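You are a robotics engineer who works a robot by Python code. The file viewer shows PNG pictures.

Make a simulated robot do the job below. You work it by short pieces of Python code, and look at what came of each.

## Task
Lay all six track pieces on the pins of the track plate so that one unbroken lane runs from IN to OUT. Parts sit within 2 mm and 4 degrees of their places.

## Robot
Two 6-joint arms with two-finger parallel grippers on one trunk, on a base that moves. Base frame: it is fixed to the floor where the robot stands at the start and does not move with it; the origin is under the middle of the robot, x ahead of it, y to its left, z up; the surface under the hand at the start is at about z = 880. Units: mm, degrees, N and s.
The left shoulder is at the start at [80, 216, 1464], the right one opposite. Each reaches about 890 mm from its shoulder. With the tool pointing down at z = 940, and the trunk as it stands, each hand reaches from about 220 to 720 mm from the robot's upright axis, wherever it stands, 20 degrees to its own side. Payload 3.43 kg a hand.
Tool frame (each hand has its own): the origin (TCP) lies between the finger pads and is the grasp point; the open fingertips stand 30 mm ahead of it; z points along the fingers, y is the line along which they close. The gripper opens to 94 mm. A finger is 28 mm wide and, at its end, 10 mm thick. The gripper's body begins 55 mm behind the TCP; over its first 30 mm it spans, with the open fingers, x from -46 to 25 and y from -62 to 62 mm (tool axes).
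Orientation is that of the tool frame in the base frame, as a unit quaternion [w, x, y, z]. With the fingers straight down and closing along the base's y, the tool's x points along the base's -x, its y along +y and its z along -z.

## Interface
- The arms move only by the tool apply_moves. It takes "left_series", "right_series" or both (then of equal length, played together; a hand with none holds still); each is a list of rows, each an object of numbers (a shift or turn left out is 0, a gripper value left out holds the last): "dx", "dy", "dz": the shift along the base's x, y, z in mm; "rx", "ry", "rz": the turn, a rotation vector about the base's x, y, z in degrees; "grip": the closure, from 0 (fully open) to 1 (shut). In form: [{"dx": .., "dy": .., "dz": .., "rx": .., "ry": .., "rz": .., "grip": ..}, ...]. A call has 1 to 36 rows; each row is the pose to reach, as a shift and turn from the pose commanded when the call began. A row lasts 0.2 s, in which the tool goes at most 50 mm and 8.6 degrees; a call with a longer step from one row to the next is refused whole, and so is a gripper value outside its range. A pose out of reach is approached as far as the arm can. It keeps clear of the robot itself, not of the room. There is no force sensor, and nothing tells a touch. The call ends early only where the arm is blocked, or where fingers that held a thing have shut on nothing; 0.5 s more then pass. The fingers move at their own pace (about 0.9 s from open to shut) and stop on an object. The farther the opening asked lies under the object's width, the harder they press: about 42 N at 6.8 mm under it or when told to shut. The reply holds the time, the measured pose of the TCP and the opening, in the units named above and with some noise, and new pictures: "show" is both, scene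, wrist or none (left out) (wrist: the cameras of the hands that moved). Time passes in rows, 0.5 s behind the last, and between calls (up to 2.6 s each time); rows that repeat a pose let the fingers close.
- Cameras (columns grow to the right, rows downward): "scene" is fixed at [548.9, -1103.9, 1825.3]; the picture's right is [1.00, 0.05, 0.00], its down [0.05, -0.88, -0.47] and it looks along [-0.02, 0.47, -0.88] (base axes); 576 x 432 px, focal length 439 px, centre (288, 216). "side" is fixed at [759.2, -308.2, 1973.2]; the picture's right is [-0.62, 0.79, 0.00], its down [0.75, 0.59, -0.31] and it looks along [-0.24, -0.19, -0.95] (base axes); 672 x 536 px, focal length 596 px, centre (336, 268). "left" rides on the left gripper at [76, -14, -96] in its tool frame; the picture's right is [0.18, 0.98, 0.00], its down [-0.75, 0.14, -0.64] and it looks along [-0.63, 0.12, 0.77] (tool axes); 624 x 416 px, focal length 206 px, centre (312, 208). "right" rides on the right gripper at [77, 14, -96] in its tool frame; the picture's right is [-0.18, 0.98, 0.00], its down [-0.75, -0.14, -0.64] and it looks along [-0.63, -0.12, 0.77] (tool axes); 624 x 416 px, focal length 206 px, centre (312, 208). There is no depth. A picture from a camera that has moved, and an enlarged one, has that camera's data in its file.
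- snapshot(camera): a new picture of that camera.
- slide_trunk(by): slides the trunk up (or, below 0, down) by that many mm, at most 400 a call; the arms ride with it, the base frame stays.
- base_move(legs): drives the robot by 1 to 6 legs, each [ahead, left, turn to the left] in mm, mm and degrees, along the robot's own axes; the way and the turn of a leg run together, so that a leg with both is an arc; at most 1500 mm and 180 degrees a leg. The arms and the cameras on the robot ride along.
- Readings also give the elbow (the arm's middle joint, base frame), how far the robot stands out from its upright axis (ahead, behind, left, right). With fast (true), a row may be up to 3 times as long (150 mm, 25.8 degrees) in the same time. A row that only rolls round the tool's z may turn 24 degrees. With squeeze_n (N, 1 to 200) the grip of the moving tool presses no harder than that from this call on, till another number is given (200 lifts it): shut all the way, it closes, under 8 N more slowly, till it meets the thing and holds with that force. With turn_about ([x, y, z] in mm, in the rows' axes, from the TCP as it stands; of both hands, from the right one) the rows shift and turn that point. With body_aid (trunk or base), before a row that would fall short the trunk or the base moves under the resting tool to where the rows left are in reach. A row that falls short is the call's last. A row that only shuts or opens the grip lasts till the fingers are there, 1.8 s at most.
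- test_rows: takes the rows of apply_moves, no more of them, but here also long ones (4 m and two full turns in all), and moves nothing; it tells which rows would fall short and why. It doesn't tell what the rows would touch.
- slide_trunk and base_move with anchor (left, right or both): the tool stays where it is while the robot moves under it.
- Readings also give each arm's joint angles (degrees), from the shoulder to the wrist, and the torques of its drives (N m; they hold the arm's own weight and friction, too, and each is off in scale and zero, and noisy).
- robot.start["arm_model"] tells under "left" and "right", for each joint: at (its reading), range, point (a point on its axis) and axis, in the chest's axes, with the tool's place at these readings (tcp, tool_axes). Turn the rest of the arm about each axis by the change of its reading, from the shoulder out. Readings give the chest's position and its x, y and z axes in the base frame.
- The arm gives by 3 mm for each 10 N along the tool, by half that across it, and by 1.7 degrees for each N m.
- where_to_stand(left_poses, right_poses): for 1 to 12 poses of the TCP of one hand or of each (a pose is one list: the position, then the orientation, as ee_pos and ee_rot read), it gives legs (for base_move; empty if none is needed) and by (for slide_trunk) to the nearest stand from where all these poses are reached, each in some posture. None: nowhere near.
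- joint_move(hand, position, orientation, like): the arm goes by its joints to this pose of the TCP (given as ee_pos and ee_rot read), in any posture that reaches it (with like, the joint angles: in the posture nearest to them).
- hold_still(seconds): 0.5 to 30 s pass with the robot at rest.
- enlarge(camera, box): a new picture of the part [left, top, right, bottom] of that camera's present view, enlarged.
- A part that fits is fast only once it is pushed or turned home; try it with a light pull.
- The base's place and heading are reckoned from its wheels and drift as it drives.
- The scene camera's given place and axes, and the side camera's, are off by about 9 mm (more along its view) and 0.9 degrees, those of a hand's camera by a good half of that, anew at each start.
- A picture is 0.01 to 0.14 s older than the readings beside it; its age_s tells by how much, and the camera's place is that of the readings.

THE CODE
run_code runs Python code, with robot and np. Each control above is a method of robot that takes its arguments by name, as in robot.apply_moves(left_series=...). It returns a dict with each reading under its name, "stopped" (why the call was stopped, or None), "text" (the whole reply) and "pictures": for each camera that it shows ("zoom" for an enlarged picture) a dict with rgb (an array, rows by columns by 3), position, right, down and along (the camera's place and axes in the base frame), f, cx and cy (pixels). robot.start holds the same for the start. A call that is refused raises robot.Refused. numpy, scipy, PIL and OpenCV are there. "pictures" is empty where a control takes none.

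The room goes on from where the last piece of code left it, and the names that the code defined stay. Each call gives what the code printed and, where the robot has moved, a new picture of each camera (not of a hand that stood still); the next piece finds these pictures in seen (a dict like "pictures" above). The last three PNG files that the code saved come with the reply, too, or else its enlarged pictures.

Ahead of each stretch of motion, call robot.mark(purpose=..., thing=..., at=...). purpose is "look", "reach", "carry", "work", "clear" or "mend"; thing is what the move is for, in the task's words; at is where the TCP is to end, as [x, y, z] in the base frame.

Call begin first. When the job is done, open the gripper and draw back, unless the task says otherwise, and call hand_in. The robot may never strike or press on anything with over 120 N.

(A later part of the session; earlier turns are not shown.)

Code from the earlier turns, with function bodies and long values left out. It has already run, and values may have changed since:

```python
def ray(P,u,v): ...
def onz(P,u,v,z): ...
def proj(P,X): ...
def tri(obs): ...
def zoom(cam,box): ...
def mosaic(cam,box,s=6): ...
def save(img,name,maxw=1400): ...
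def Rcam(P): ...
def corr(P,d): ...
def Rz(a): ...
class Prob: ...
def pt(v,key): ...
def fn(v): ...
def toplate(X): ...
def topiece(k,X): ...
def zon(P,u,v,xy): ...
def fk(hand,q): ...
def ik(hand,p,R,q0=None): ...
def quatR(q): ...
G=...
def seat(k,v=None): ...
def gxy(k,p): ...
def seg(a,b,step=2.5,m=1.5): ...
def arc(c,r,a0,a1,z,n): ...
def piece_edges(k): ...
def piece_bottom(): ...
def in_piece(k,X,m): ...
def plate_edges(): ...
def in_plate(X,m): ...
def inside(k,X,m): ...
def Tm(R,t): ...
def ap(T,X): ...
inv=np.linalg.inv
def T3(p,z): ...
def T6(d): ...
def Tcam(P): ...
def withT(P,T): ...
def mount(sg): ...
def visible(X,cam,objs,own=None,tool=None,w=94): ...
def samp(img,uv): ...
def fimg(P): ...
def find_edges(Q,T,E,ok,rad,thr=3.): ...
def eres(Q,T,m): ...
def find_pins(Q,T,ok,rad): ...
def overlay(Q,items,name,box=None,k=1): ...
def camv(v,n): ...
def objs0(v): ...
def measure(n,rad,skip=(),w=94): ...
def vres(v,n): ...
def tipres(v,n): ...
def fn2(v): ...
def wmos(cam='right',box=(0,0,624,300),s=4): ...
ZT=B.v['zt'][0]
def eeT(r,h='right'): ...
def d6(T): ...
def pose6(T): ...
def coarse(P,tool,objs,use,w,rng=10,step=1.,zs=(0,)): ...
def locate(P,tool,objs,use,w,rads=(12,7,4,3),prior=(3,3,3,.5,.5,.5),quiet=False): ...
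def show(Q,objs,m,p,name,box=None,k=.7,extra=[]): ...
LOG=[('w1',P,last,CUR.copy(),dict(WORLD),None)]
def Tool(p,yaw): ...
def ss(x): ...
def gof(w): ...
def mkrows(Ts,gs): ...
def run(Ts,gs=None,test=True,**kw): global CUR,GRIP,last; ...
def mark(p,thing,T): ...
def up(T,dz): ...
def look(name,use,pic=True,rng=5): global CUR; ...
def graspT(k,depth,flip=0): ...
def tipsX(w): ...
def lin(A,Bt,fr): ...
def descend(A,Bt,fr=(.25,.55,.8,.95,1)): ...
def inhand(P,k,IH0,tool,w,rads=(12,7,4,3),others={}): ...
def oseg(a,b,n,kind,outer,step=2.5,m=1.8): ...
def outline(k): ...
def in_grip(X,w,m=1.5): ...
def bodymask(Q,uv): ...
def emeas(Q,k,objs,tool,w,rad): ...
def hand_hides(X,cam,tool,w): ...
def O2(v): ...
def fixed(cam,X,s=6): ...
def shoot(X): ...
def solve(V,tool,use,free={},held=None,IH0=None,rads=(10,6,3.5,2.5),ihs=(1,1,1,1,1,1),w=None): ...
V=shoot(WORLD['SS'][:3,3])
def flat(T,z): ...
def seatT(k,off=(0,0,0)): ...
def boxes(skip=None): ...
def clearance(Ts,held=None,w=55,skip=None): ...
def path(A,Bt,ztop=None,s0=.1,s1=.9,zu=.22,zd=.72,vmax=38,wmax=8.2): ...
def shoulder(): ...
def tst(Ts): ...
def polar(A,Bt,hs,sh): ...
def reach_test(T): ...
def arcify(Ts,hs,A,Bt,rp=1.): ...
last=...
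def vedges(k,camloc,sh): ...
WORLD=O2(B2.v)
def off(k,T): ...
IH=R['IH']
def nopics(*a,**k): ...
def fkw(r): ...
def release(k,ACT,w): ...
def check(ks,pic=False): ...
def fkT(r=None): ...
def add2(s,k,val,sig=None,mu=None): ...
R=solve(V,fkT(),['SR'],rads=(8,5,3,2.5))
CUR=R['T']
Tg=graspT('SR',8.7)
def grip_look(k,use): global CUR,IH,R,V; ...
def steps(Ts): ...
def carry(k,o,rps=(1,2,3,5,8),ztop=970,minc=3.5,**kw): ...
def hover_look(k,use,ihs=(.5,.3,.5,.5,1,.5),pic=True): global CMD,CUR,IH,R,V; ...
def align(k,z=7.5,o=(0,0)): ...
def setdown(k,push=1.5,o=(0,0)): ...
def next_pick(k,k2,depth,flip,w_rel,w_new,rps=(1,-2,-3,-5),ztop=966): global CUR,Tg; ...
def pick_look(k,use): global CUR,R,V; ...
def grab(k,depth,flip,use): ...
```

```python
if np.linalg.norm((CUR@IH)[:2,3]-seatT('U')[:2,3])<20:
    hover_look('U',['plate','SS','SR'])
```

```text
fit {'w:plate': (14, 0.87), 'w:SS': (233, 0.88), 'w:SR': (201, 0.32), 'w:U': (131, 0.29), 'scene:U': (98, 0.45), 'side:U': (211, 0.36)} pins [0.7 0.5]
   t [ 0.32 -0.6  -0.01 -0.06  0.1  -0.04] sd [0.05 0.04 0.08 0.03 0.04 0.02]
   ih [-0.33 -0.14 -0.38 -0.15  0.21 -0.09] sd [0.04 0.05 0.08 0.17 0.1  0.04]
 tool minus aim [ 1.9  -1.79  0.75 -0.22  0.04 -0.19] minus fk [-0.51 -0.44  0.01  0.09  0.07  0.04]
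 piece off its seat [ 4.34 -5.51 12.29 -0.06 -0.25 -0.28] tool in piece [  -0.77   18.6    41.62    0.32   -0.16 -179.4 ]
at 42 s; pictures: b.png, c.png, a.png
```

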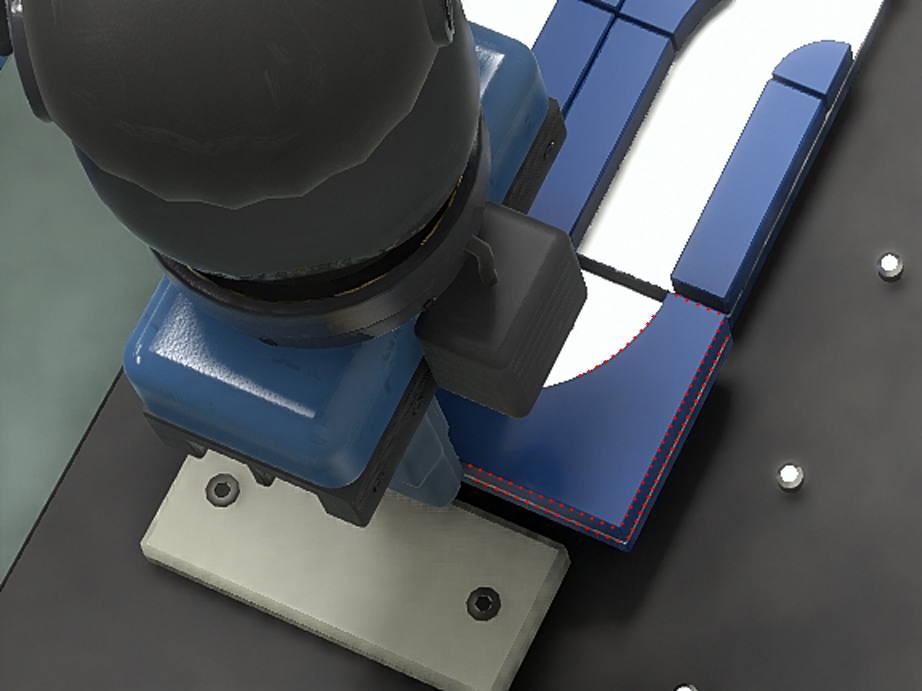

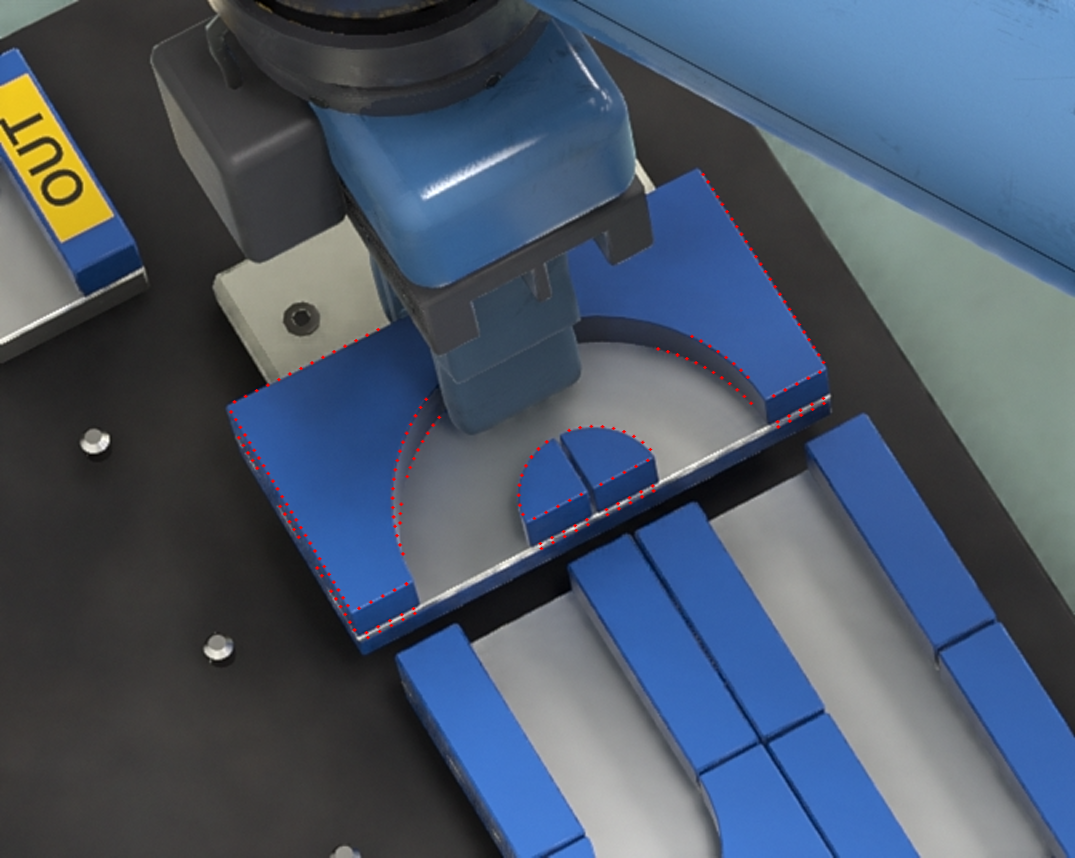

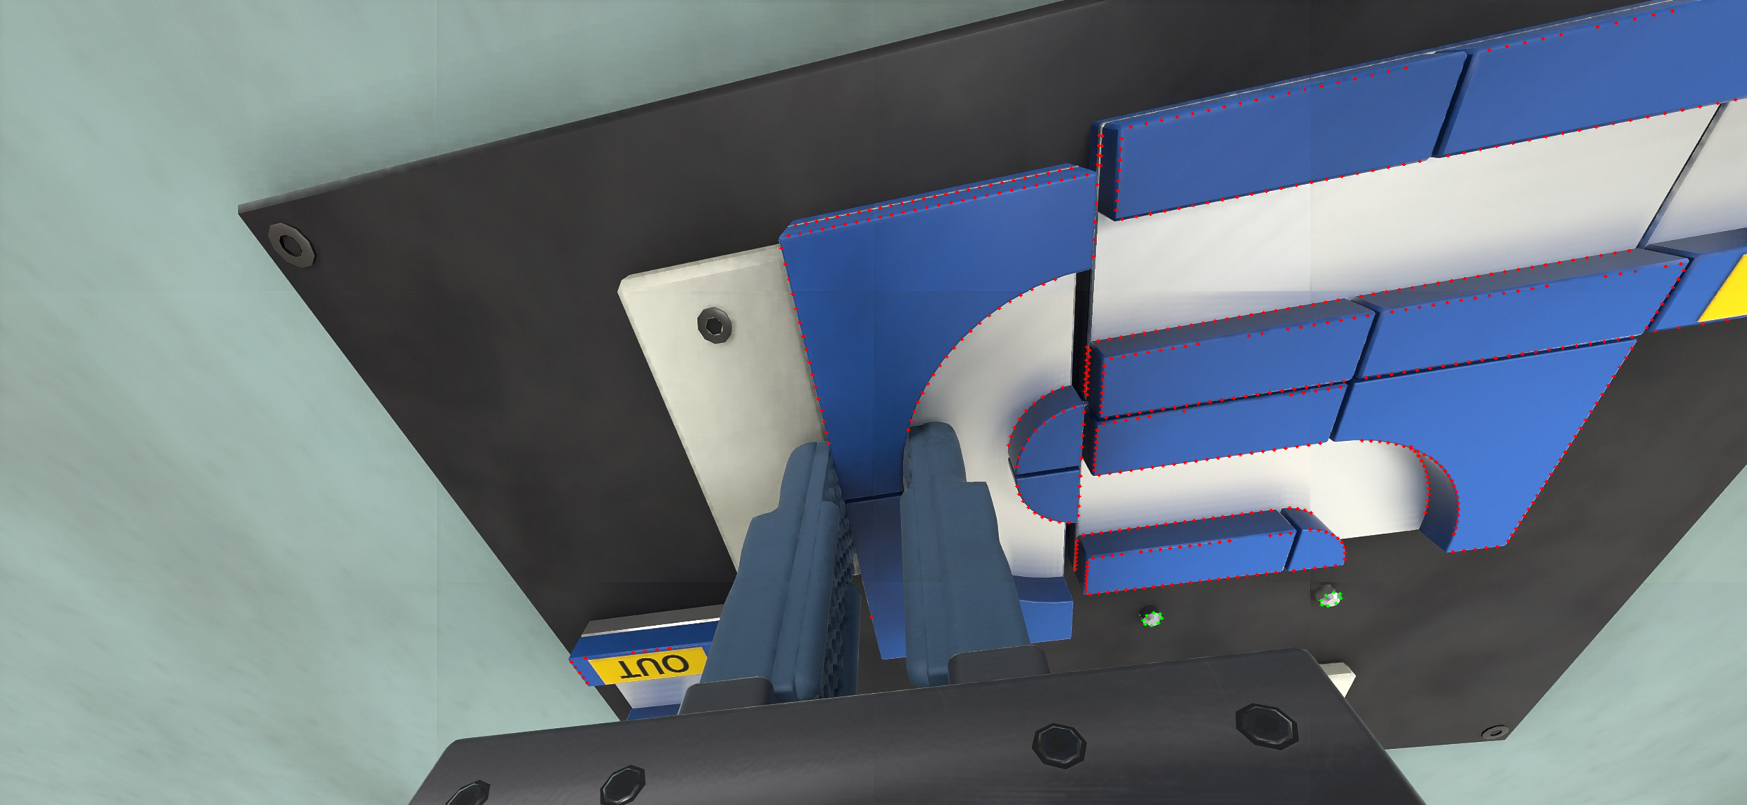

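```python
def place(k,use,o=(0,0),push=1.8):
    align(k,7.6,o);hover_look(k,use,ihs=(.2,.2,.2,.2,.3,.3),pic=False)
    e=off(k,R['O'][k])
    if np.hypot(*e[:2])<1.8 and abs(e[5])<1.2:
        setdown(k,push);hover_look(k,use,ihs=(.3,.2,.3,.3,.6,.3))
place('U',['plate','SS','SR'],(0,-.4))
```

```text
3 rows; stopped None t 43.2 aim [ 372.97 -806.1   940.65   -0.24    0.27  -20.35] ee [ 371.9  -805.3   939.1    -0.25   -0.07  -21.09] w 16.8 
 q [92.4, 4.2, 0.0, 99.4, 0.0, -103.4, -55.4] tq [-0.43, 10.01, -0.02, 8.31, -0.22, 0.07, 0.0] trunk [-796.0, 44.0]
 fit {'w:plate': (13, 0.36), 'w:SS': (197, 0.88), 'w:SR': (181, 0.31), 'w:U': (131, 0.33), 'scene:U': (98, 0.33), 'side:U': (167, 0.3)} pins [0.8 0.7]
   t [ 0.29 -1.26 -0.37 -0.09  0.03  0.01] sd [0.05 0.07 0.08 0.04 0.04 0.02]
   ih [-0.06  0.12  0.09  0.28  0.07  0.05] sd [0.04 0.05 0.08 0.17 0.1  0.04]
 tool minus aim [ 0.84 -0.18 -0.63 -0.05 -0.26 -0.23] minus fk [-0.71 -1.07  0.38  0.09  0.   -0.01]
 piece off its seat [ 1.17 -0.36  7.07 -0.23 -0.34 -0.18] tool in piece [  -0.75   18.68   41.44    0.05   -0.24 -179.45]
6 rows; stopped None t 44.5 aim [ 373.07 -805.79  931.08    0.04    0.24  -20.4 ] ee [ 372.3  -805.1   932.4     0.13    0.09  -20.51] w 16.8 
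 q [92.5, 4.3, 0.0, 98.1, -0.1, -102.5, -56.0] tq [-0.82, 8.47, 0.41, 7.14, -0.21, 0.01, -0.05] trunk [-796.0, 44.0]
 fit {'w:plate': (11, 0.23), 'w:SS': (249, 0.68), 'w:SR': (188, 0.3), 'w:U': (131, 0.33), 'scene:U': (98, 0.29), 'side:U': (157, 0.24)} pins [1.2]
   t [ 0.56 -0.31  0.01 -0.18  0.01  0.05] sd [0.04 0.05 0.08 0.03 0.04 0.02]
   ih [ 0.03 -0.02  0.05  0.02 -0.05  0.02] sd [0.04 0.05 0.08 0.16 0.1  0.04]
 tool minus aim [-0.08 -0.05  2.01  0.01 -0.12  0.26] minus fk [-0.63 -0.1  -0.01  0.17 -0.05 -0.05]
 piece off its seat [-0.1  -0.02  0.28  0.03 -0.05  0.27] tool in piece [  -0.74   18.72   41.38    0.03   -0.18 -179.46]
at 45 s; pictures: scene, right, side, b.png, c.png, a.png
```

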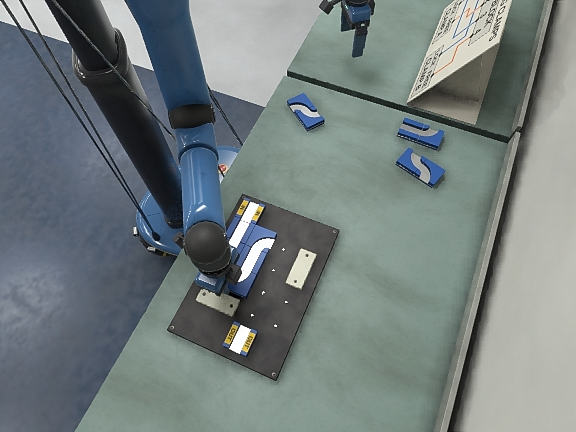

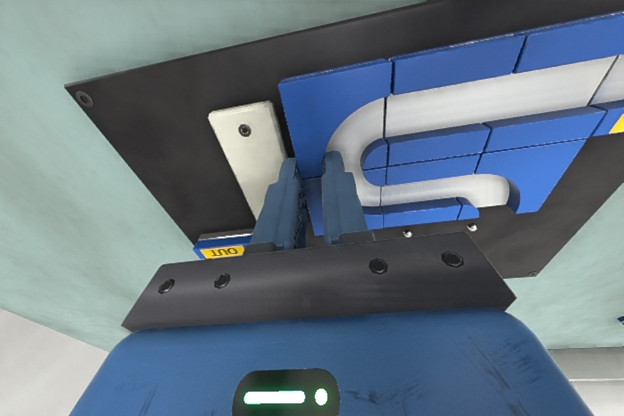

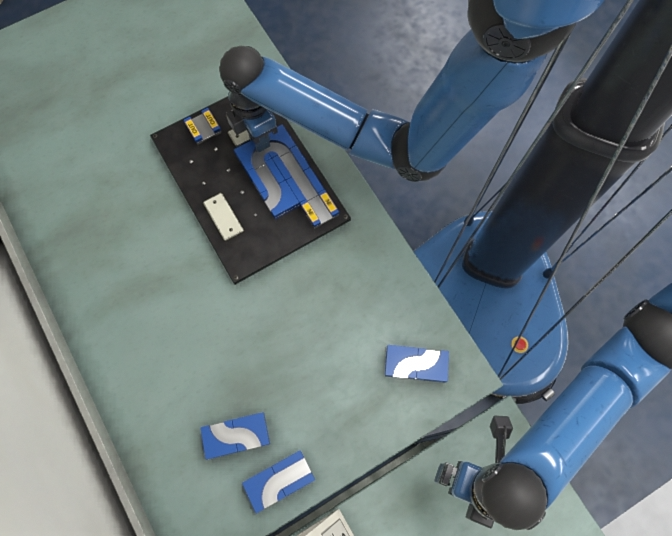

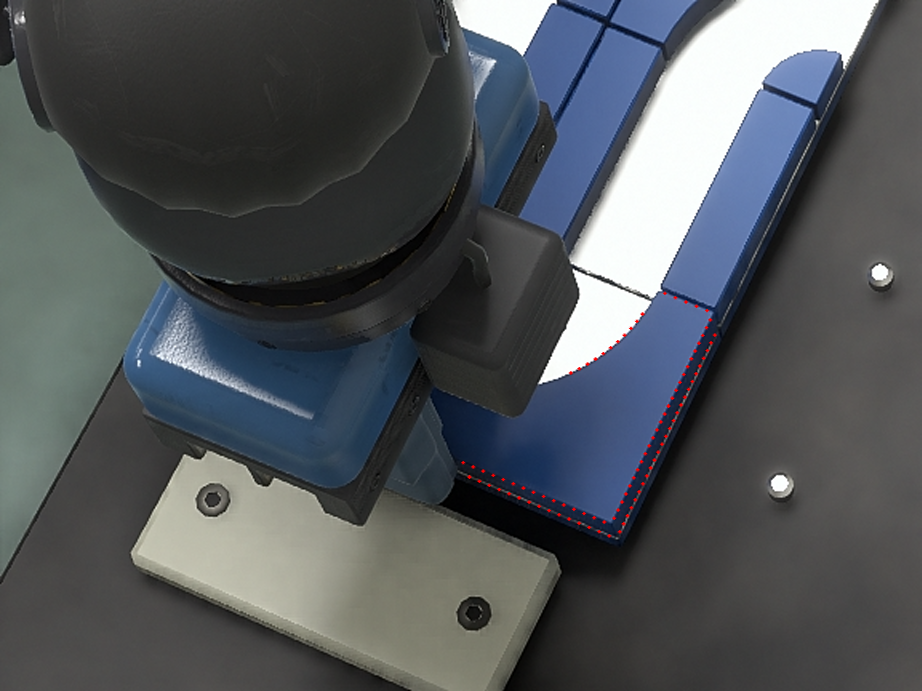

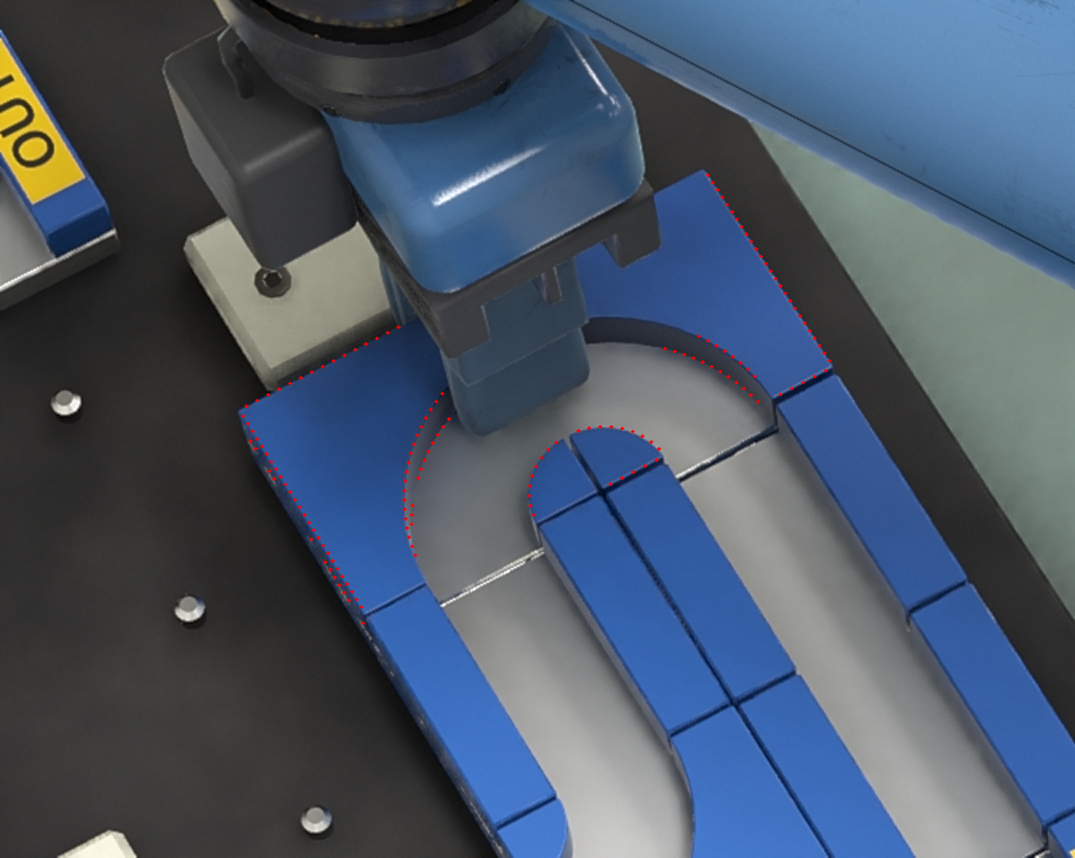

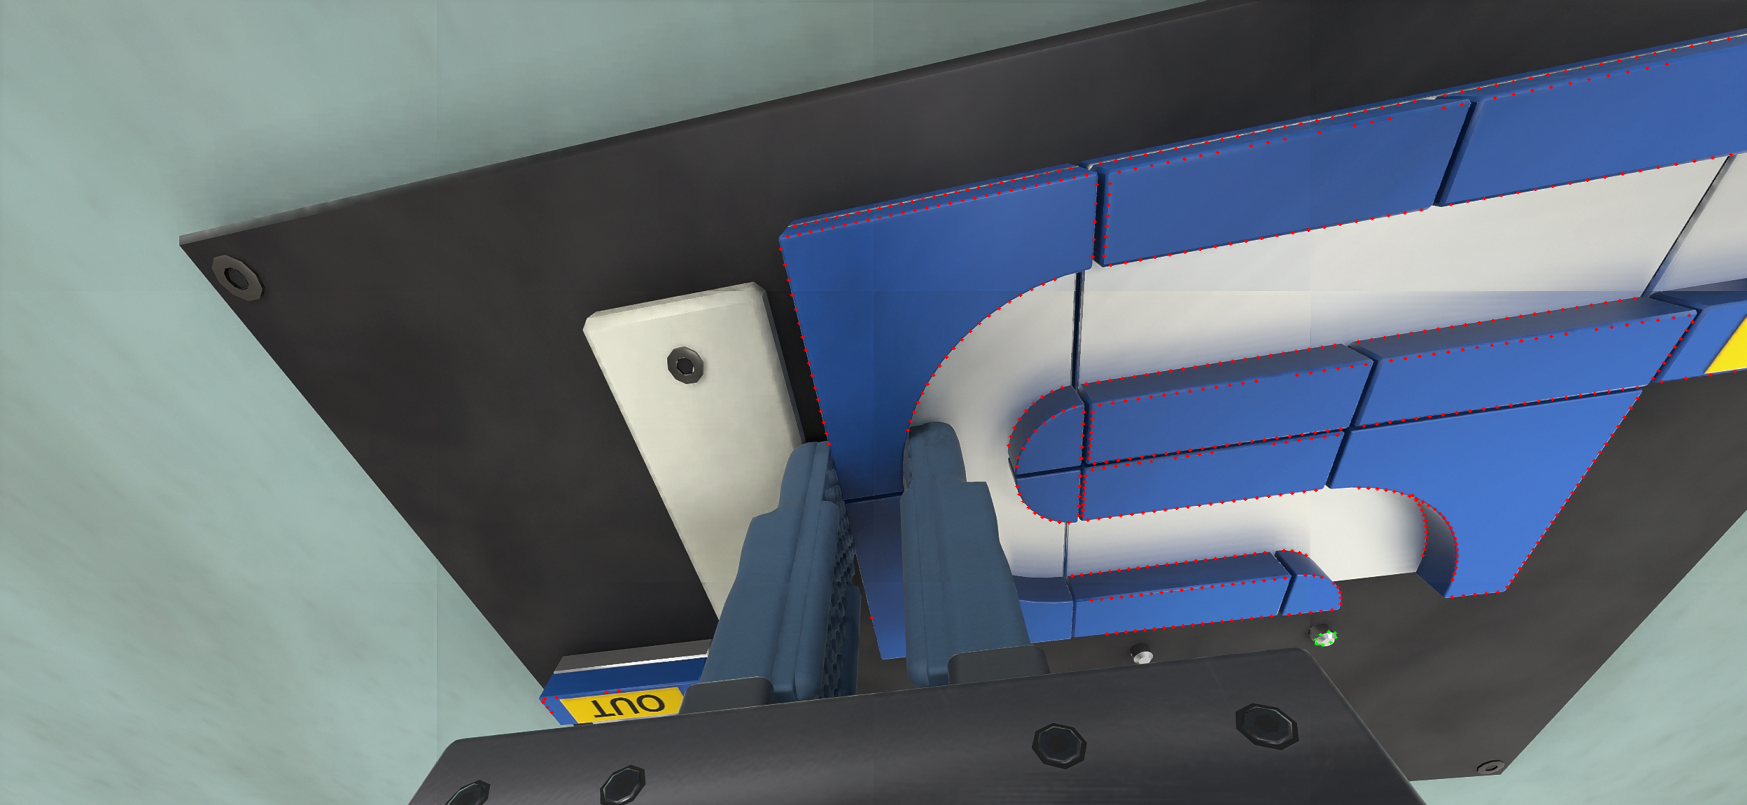

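```python
G['RL']=((19,0),(2.5,3),0)
next_pick('U','RL',14.5,0,27,69)
```

```text
1 every row is in reach [(0.0, 'U'), (2.4, 'U'), (17.1, 'SR'), (25.7, 'SR'), (25.8, 'SR'), (27.4, 'SR'), (34.6, 'blank'), (34.7, 'blank'), (43.6, 'plate'), (43.9, 'plate'), (64.5, 'plate'), (97.9, 'plate'), (77.7, 'RL'), (50.6, 'RL'), (37.4, 'RL'), (32.1, 'RL'), (23.4, 'RL'), (15.6, 'RL'), (13.0, 'RL')] 47.091071720014746 [array([0. , 0. , 6.5]), array([ 0.8,  0.3, 22.2]), array([34.8, 15.7, 32.9])]
2 rows; stopped None t 45.2 aim [ 372.98 -805.84  932.59    0.05    0.12  -20.15] ee [ 370.6  -803.3   932.1     0.13    0.09  -20.51] w 27.0 
 q [92.4, 4.1, 0.0, 98.2, -0.1, -102.6, -56.0] tq [-0.44, 8.97, 0.44, 7.42, -0.14, 0.08, -0.05] trunk [-796.0, 44.0]
19 rows; stopped None t 49.3 aim [ 547.5  -312.35  938.94   -0.      0.    -57.73] ee [ 547.6  -311.3   938.8     0.41    0.03  -58.15] w 67.5 
 q [-8.8, -9.8, 0.0, 114.1, 0.3, -104.2, 83.0] tq [-0.01, 5.57, 0.46, 7.89, 0.0, 0.08, -0.1] trunk [-796.0, 44.0]
at 49 s; pictures: scene, right, side
```

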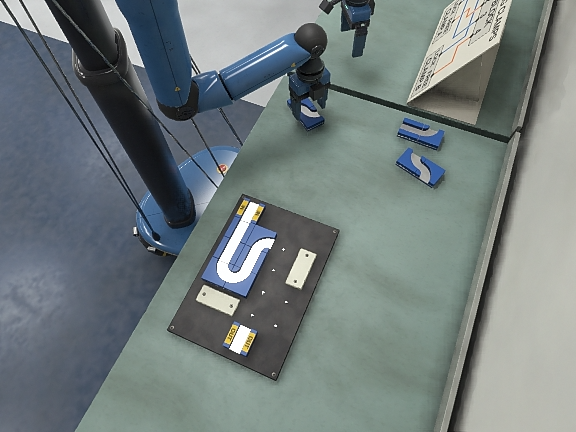

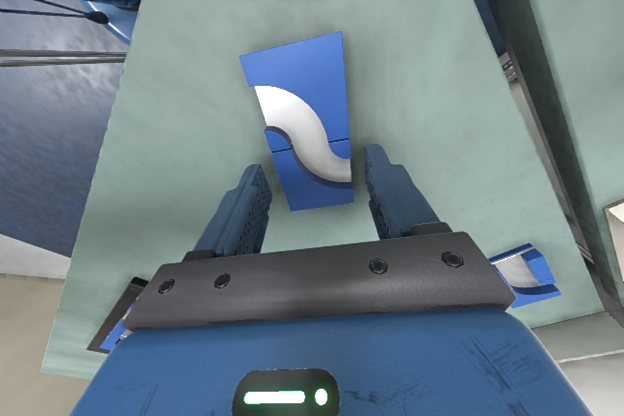

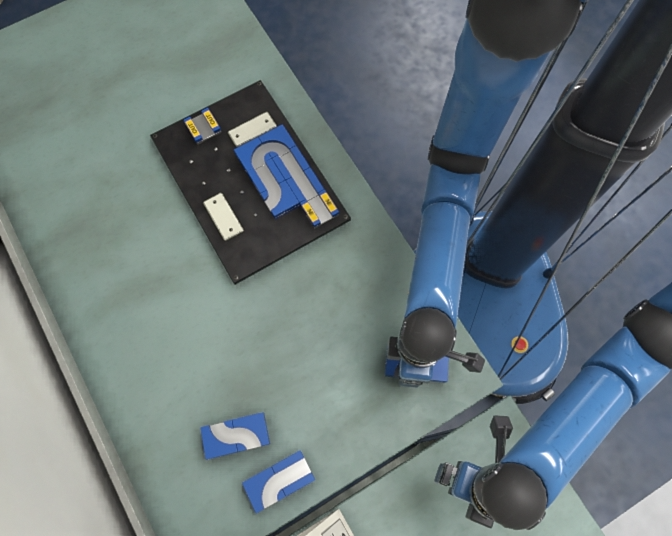

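```python
if np.linalg.norm(CUR[:2,3]-Tg[:2,3])<10:
    check(['SS','SR','U'])
    pick_look('RL',['RL','SL','LR'])
```

```text
SS off seat [ 0.36  0.32  0.38 -0.41 -0.67 -0.05] [(242, 0.15), (233, 0.38)]
SR off seat [ 0.17 -0.43  0.84 -0.56 -0.53  0.19] [(266, 0.31), (266, 0.28)]
U off seat [-0.13  0.13  0.32 -0.33  0.05  0.24] [(262, 0.54), (227, 0.16)]
 fit {'w:RL': (213, 0.23), 'w:SL': (124, 0.37), 'scene:RL': (200, 0.16), 'side:RL': (47, 0.51)} pins []
   t [ 1.31 -0.01 -0.07 -0.12  0.01  0.02] sd [0.07 0.07 0.08 0.05 0.06 0.01]
   RL [ 0.03  0.04  0.01 -0.   -0.01  0.01] sd [0.05 0.05 0.03 0.03 0.03 0.03]
 tool minus aim [-1.31  3.47 -0.02  0.27  0.09  0.01] tool in piece [15.35  0.71 59.48  0.07  0.28  0.01] minus fk [-0.71  1.1   0.08  0.08 -0.1  -0.02]
at 49 s; pictures: a.png
```

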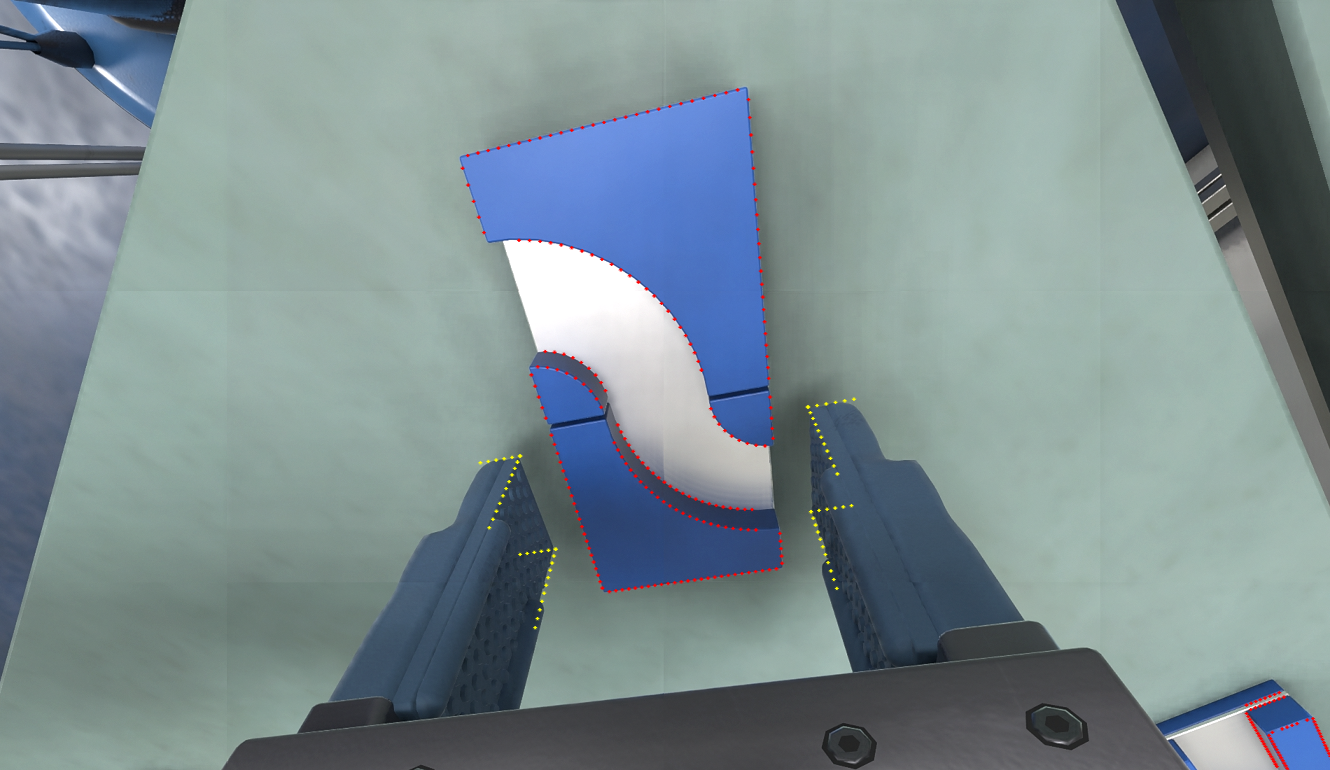

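```python
grab('RL',14.5,0,['SL'])
```

```text
6 rows; stopped None t 51.8 aim [ 547.54 -312.35  913.44   -0.      0.    -57.72] ee [ 548.6  -315.7   913.7    -0.1     0.06  -58.15] w 54.8 
 q [-8.2, -10.2, 0.0, 109.9, -0.1, -99.7, 82.4] tq [-0.1, 5.78, 0.44, 8.25, -0.1, 0.09, 0.0] trunk [-796.0, 44.0]
 fit {'w:SL': (97, 0.52), 'w:RL': (160, 0.2), 'scene:RL': (132, 0.17), 'side:RL': (45, 0.86)} pins []
   t [ 1.64 -0.38  0.54 -0.16 -0.04 -0.06] sd [0.12 0.08 0.19 0.08 0.09 0.02]
   ih [ 1.68 -0.45  0.36 -0.09 -0.14 -0.36] sd [0.03 0.04 0.06 0.15 0.09 0.03]
 tool minus aim [-0.43 -0.69 -0.5  -0.15 -0.04 -0.  ] moved on table [ 0.06 -0.77 -0.2   0.07 -0.18 -0.3 ] tool in piece [19.41  0.18 33.63 -0.11  0.03  0.3 ]
at 52 s; pictures: scene, right, side, b.png, c.png, a.png
```

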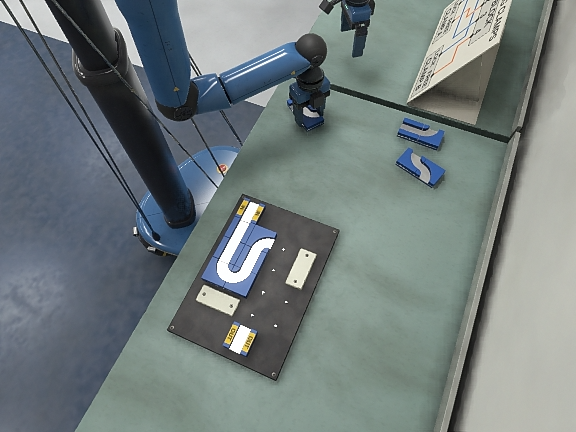

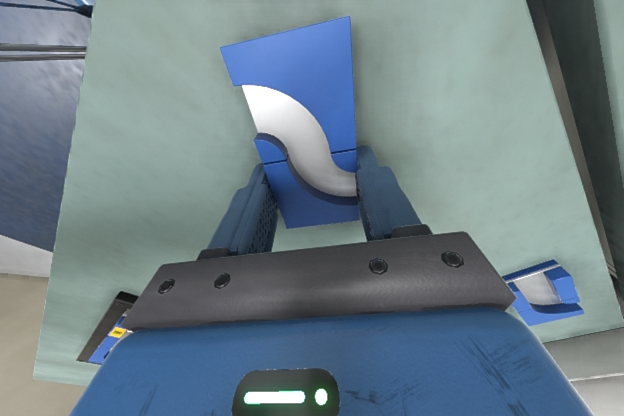

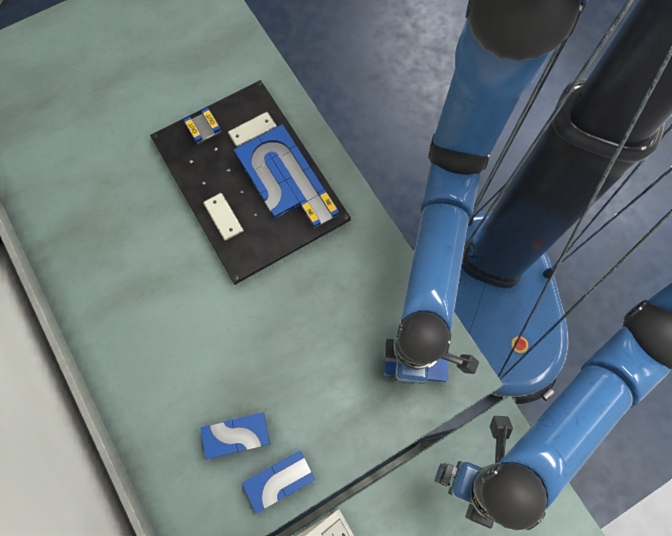

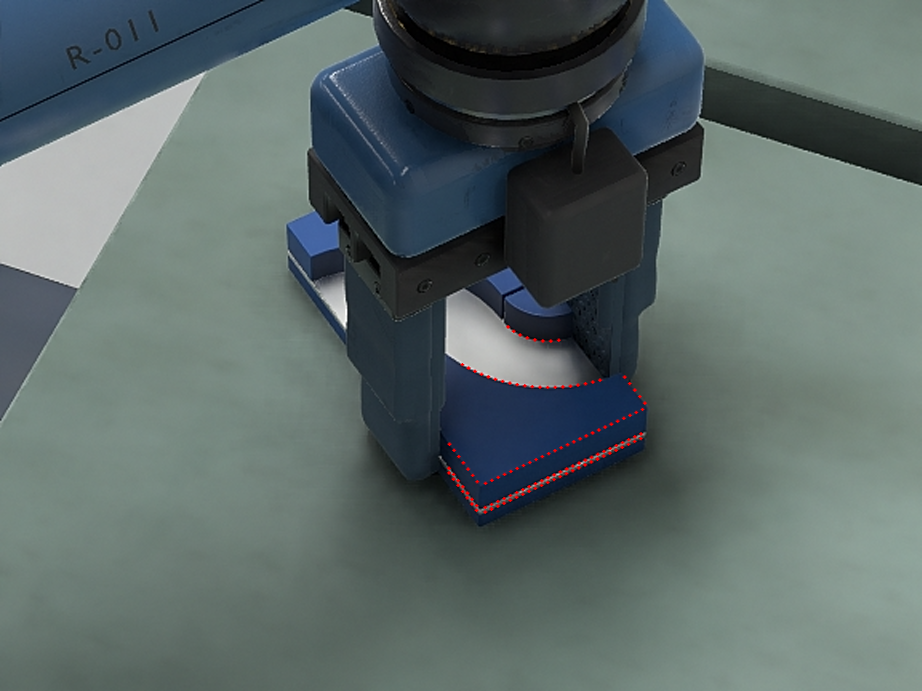

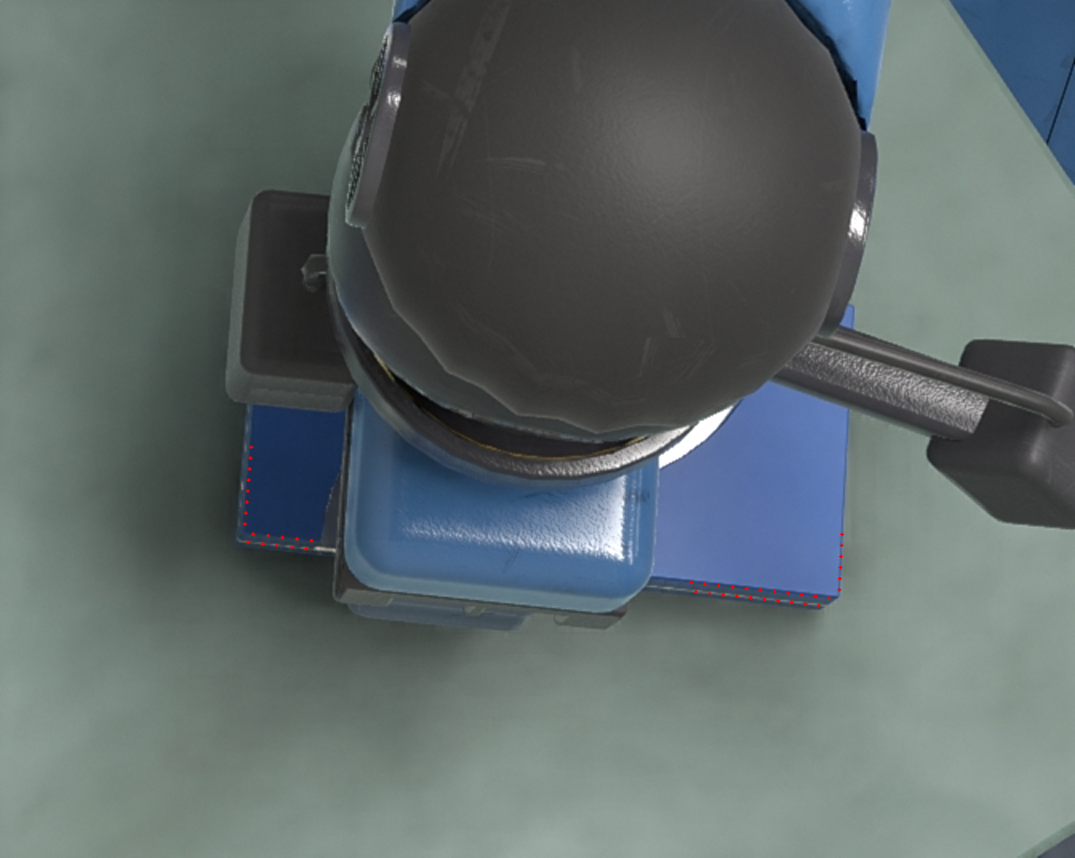

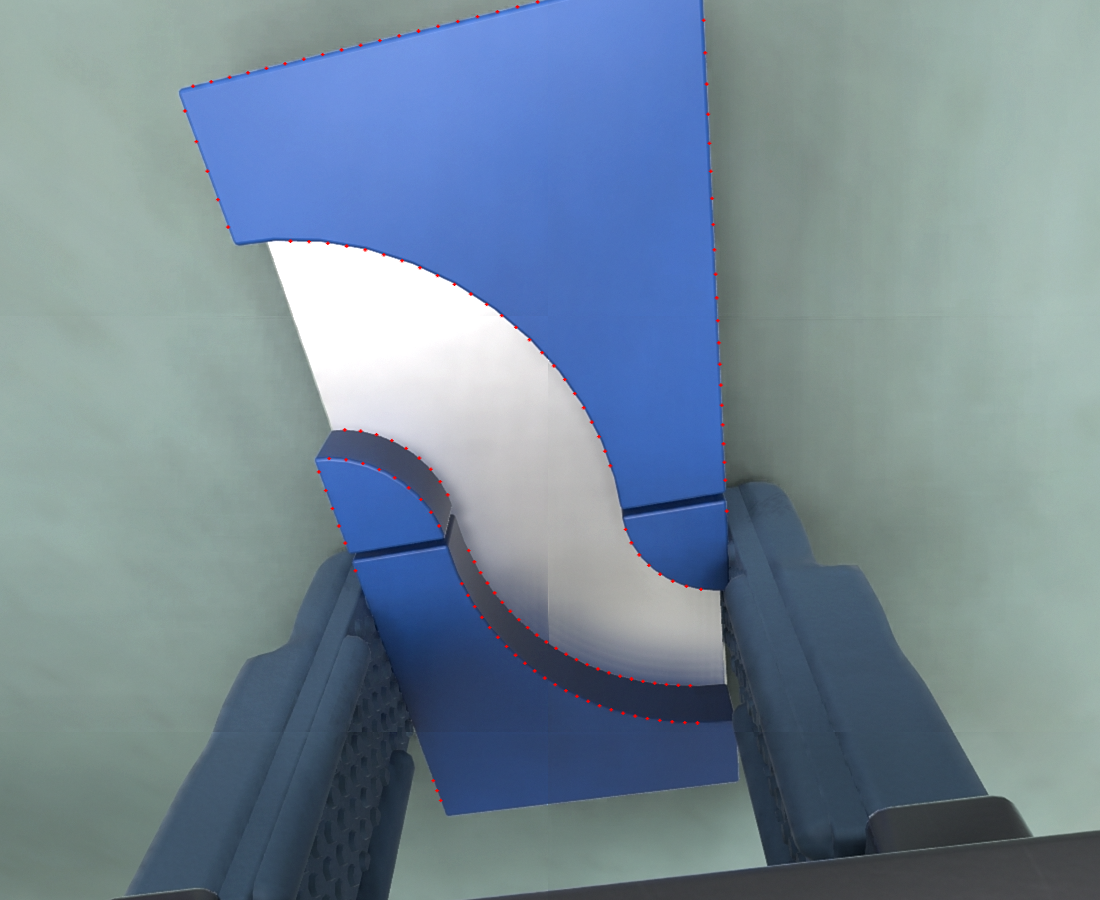

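```python
carry('RL',(3.5,6,11.5),ztop=966,s0=.08,s1=.88,zu=.2,zd=.76,vmax=36)
```

```text
1 every row is in reach [(198.2, 'SL'), (198.1, 'SL'), (192.1, 'SL'), (173.6, 'SL'), (152.8, 'SL'), (137.4, 'LR'), (113.8, 'LR'), (99.6, 'LR'), (98.4, 'LR'), (94.0, 'plate'), (63.6, 'plate'), (44.2, 'plate'), (39.8, 'plate'), (37.2, 'blank'), (30.9, 'blank'), (30.9, 'blank'), (30.9, 'blank'), (30.9, 'blank'), (18.9, 'U'), (5.9, 'U'), (4.5, 'U'), (4.5, 'U')] 47.99168024560801 [919, 934, 955, 966, 966, 966, 966, 966, 966, 966, 966, 966, 966, 966, 966, 966, 966, 966, 960, 948, 939, 937]
22 rows; stopped None t 56.7 aim [ 487.21 -882.85  936.57   -0.09    0.07  -20.66] ee [ 485.8  -884.5   935.8     0.2    -0.15  -21.32] w 54.8 
 q [81.8, 22.9, 0.0, 73.2, 0.2, -96.2, -44.5] tq [-0.6, 14.75, 0.5, 7.78, -0.18, 0.15, 0.04] trunk [-796.0, 44.0]
at 57 s; pictures: scene, right, side
```

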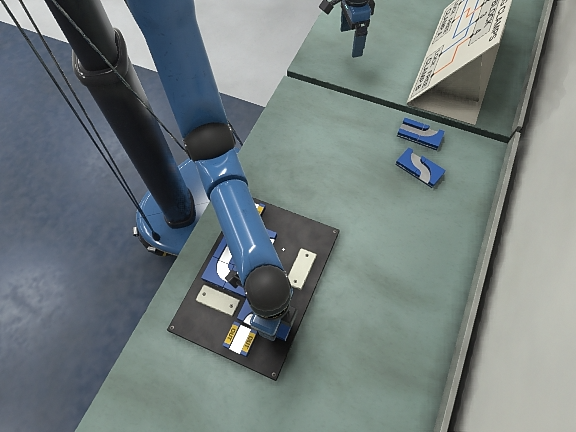

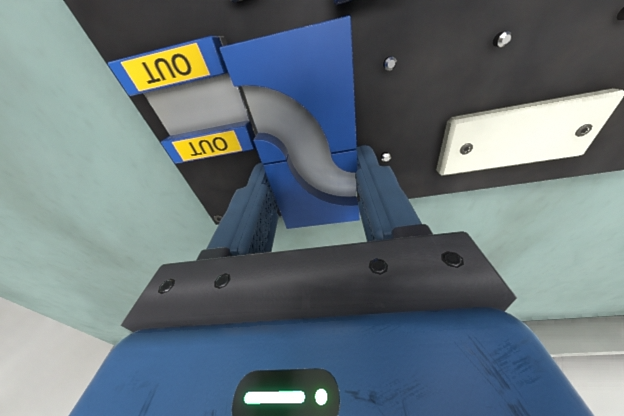

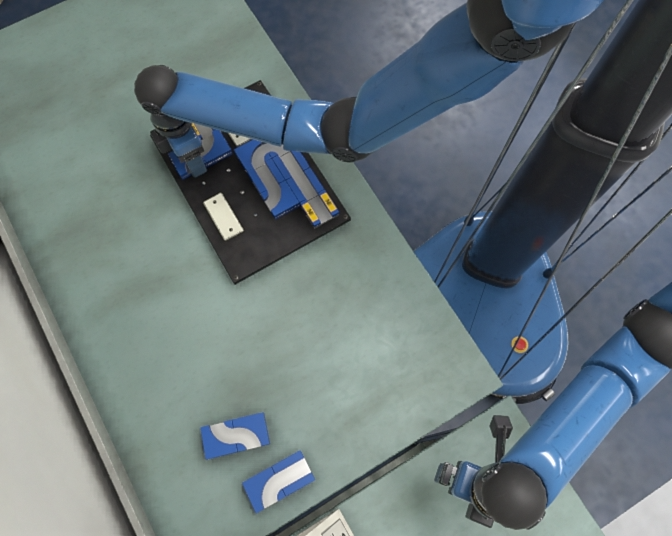

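```python
if np.linalg.norm((CUR@IH)[:2,3]-seatT('RL')[:2,3])<20:
    hover_look('RL',['plate','U','SR'])
```

```text
fit {'w:plate': (46, 0.46), 'w:RL': (160, 0.19), 'scene:RL': (49, 0.59), 'side:RL': (137, 0.45)} pins [0.2 1.5]
   t [ 0.45 -0.74  0.61 -0.26  0.   -0.03] sd [0.05 0.09 0.11 0.07 0.08 0.02]
   ih [-0.01  0.07  0.25  0.02  0.15 -0.  ] sd [0.03 0.05 0.06 0.16 0.09 0.03]
 tool minus aim [ 0.67 -2.18  0.03  0.32 -0.24 -0.16] minus fk [-0.69 -0.53 -0.61  0.25 -0.09  0.03]
 piece off its seat [ 4.97  4.56 11.74  0.41  0.04 -0.16] tool in piece [19.33  0.12 33.43 -0.13 -0.12  0.3 ]
at 57 s; pictures: b.png, c.png, a.png
```

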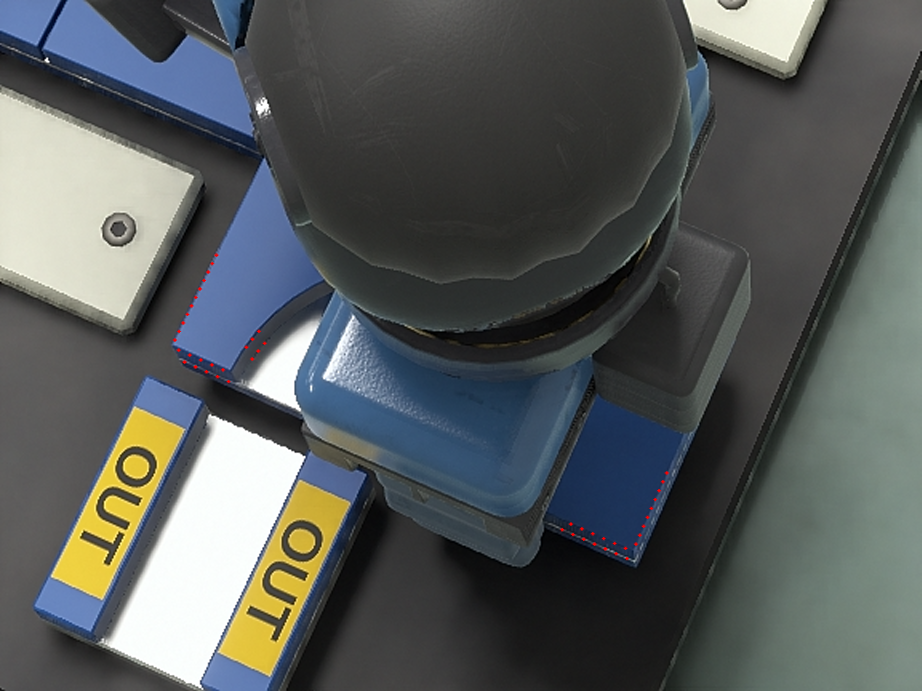

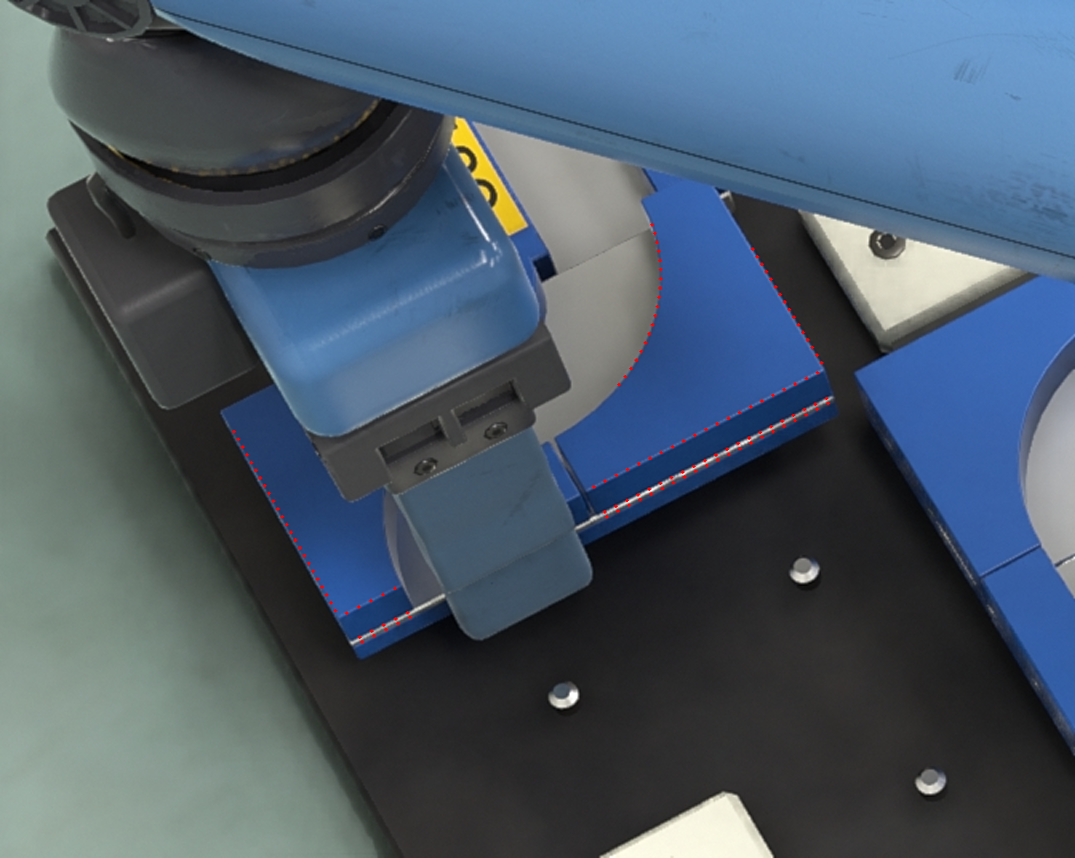

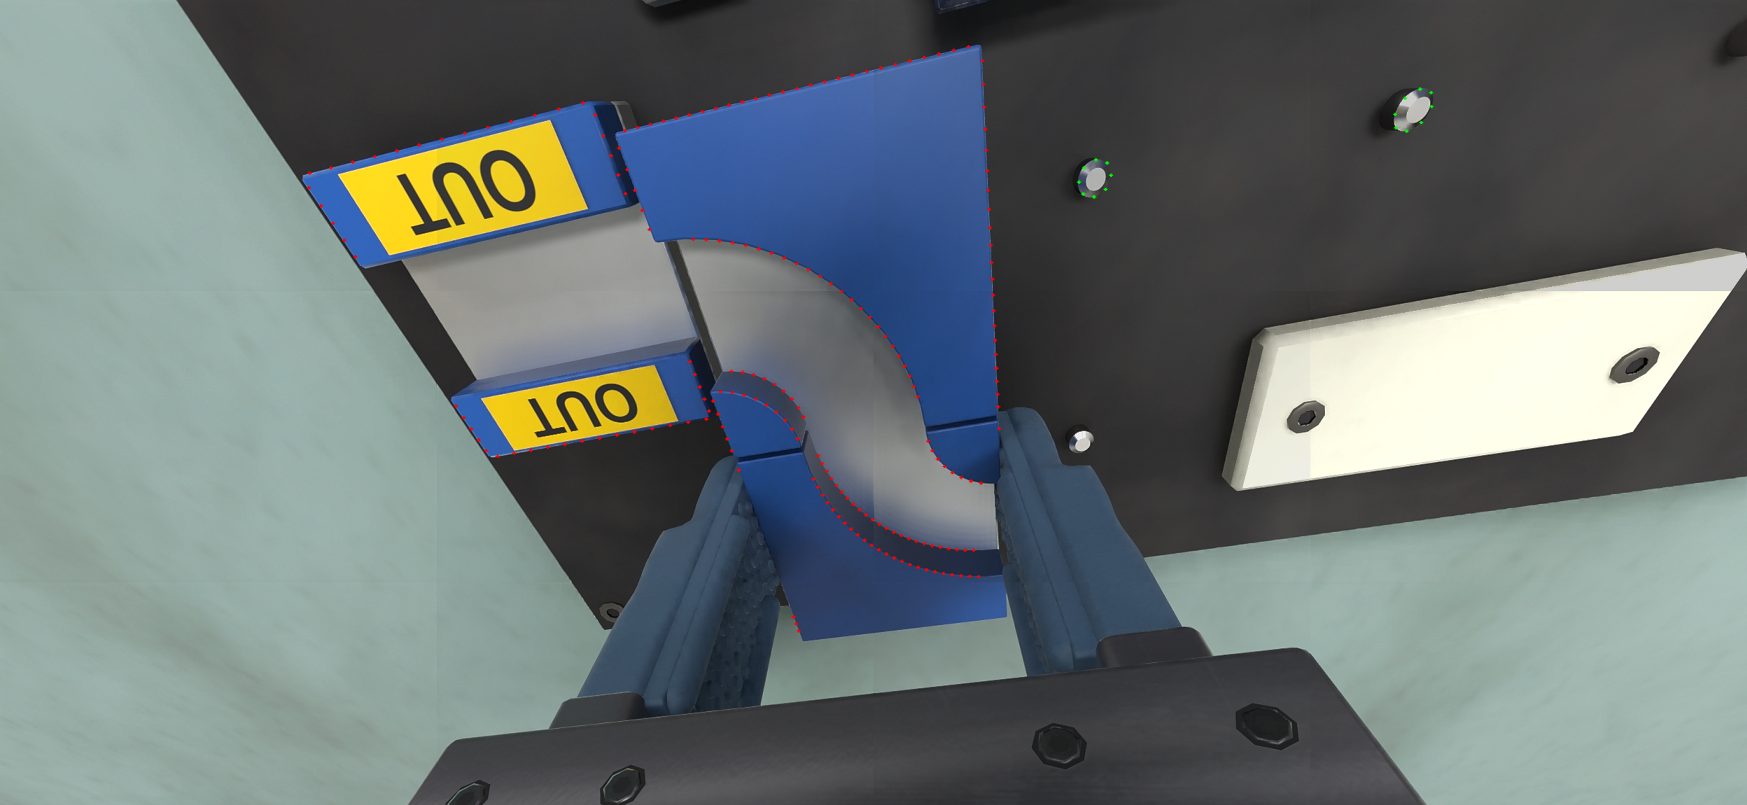

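```python
place('RL',['plate','U'],(.2,.5))
```

```text
3 rows; stopped None t 57.5 aim [ 482.06 -886.83  932.47   -0.17   -0.06  -20.66] ee [ 480.7  -887.1   931.8    -0.41    0.31  -20.84] w 54.8 
 q [82.2, 22.7, 0.0, 72.7, -0.4, -95.3, -45.4] tq [-0.23, 15.38, 0.8, 8.18, -0.25, -0.02, 0.02] trunk [-796.0, 44.0]
 fit {'w:plate': (36, 0.41), 'w:U': (7, 0.9), 'w:RL': (160, 0.19), 'scene:RL': (49, 0.35), 'side:RL': (131, 0.34)} pins [0.1 1.3]
   t [-0.37 -0.71  0.1  -0.19 -0.   -0.1 ] sd [0.05 0.08 0.11 0.06 0.09 0.02]
   ih [ 0.   -0.02 -0.03 -0.02 -0.   -0.03] sd [0.03 0.04 0.06 0.13 0.09 0.03]
 tool minus aim [ 1.32 -0.34  0.13 -0.11  0.37  0.35] minus fk [ 0.1  -0.79 -0.1   0.17 -0.06  0.1 ]
 piece off its seat [ 1.37  0.38  7.8  -0.26  0.31  0.32] tool in piece [19.33  0.14 33.46 -0.11 -0.11  0.33]
6 rows; stopped None t 58.8 aim [ 481.71 -887.21  923.1    -0.15   -0.07  -20.63] ee [ 479.8  -886.1   925.3    -0.13   -0.09  -21.09] w 54.8 
 q [82.5, 22.6, 0.0, 71.5, 0.0, -94.0, -45.4] tq [0.0, 13.32, 0.42, 6.74, 0.02, 0.29, 0.1] trunk [-796.0, 44.0]
 fit {'w:plate': (44, 0.64), 'w:U': (9, 2.3), 'w:RL': (160, 0.18), 'scene:RL': (44, 0.25), 'side:RL': (131, 0.54)} pins [0.2 0.7]
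   t [-0.02 -0.73 -0.07 -0.02  0.01  0.01] sd [0.04 0.07 0.1  0.05 0.09 0.02]
   ih [-0.01  0.    0.04  0.03  0.04  0.01] sd [0.03 0.04 0.06 0.14 0.09 0.03]
 tool minus aim [-0.05  0.41  2.11 -0.12  0.08 -0.05] minus fk [-0.24 -0.69  0.07  0.02  0.   -0.01]
 piece off its seat [-0.22  0.3   0.37 -0.11  0.08 -0.04] tool in piece [19.31  0.15 33.43 -0.14 -0.16  0.32]
at 59 s; pictures: scene, right, side, b.png, c.png, a.png
```

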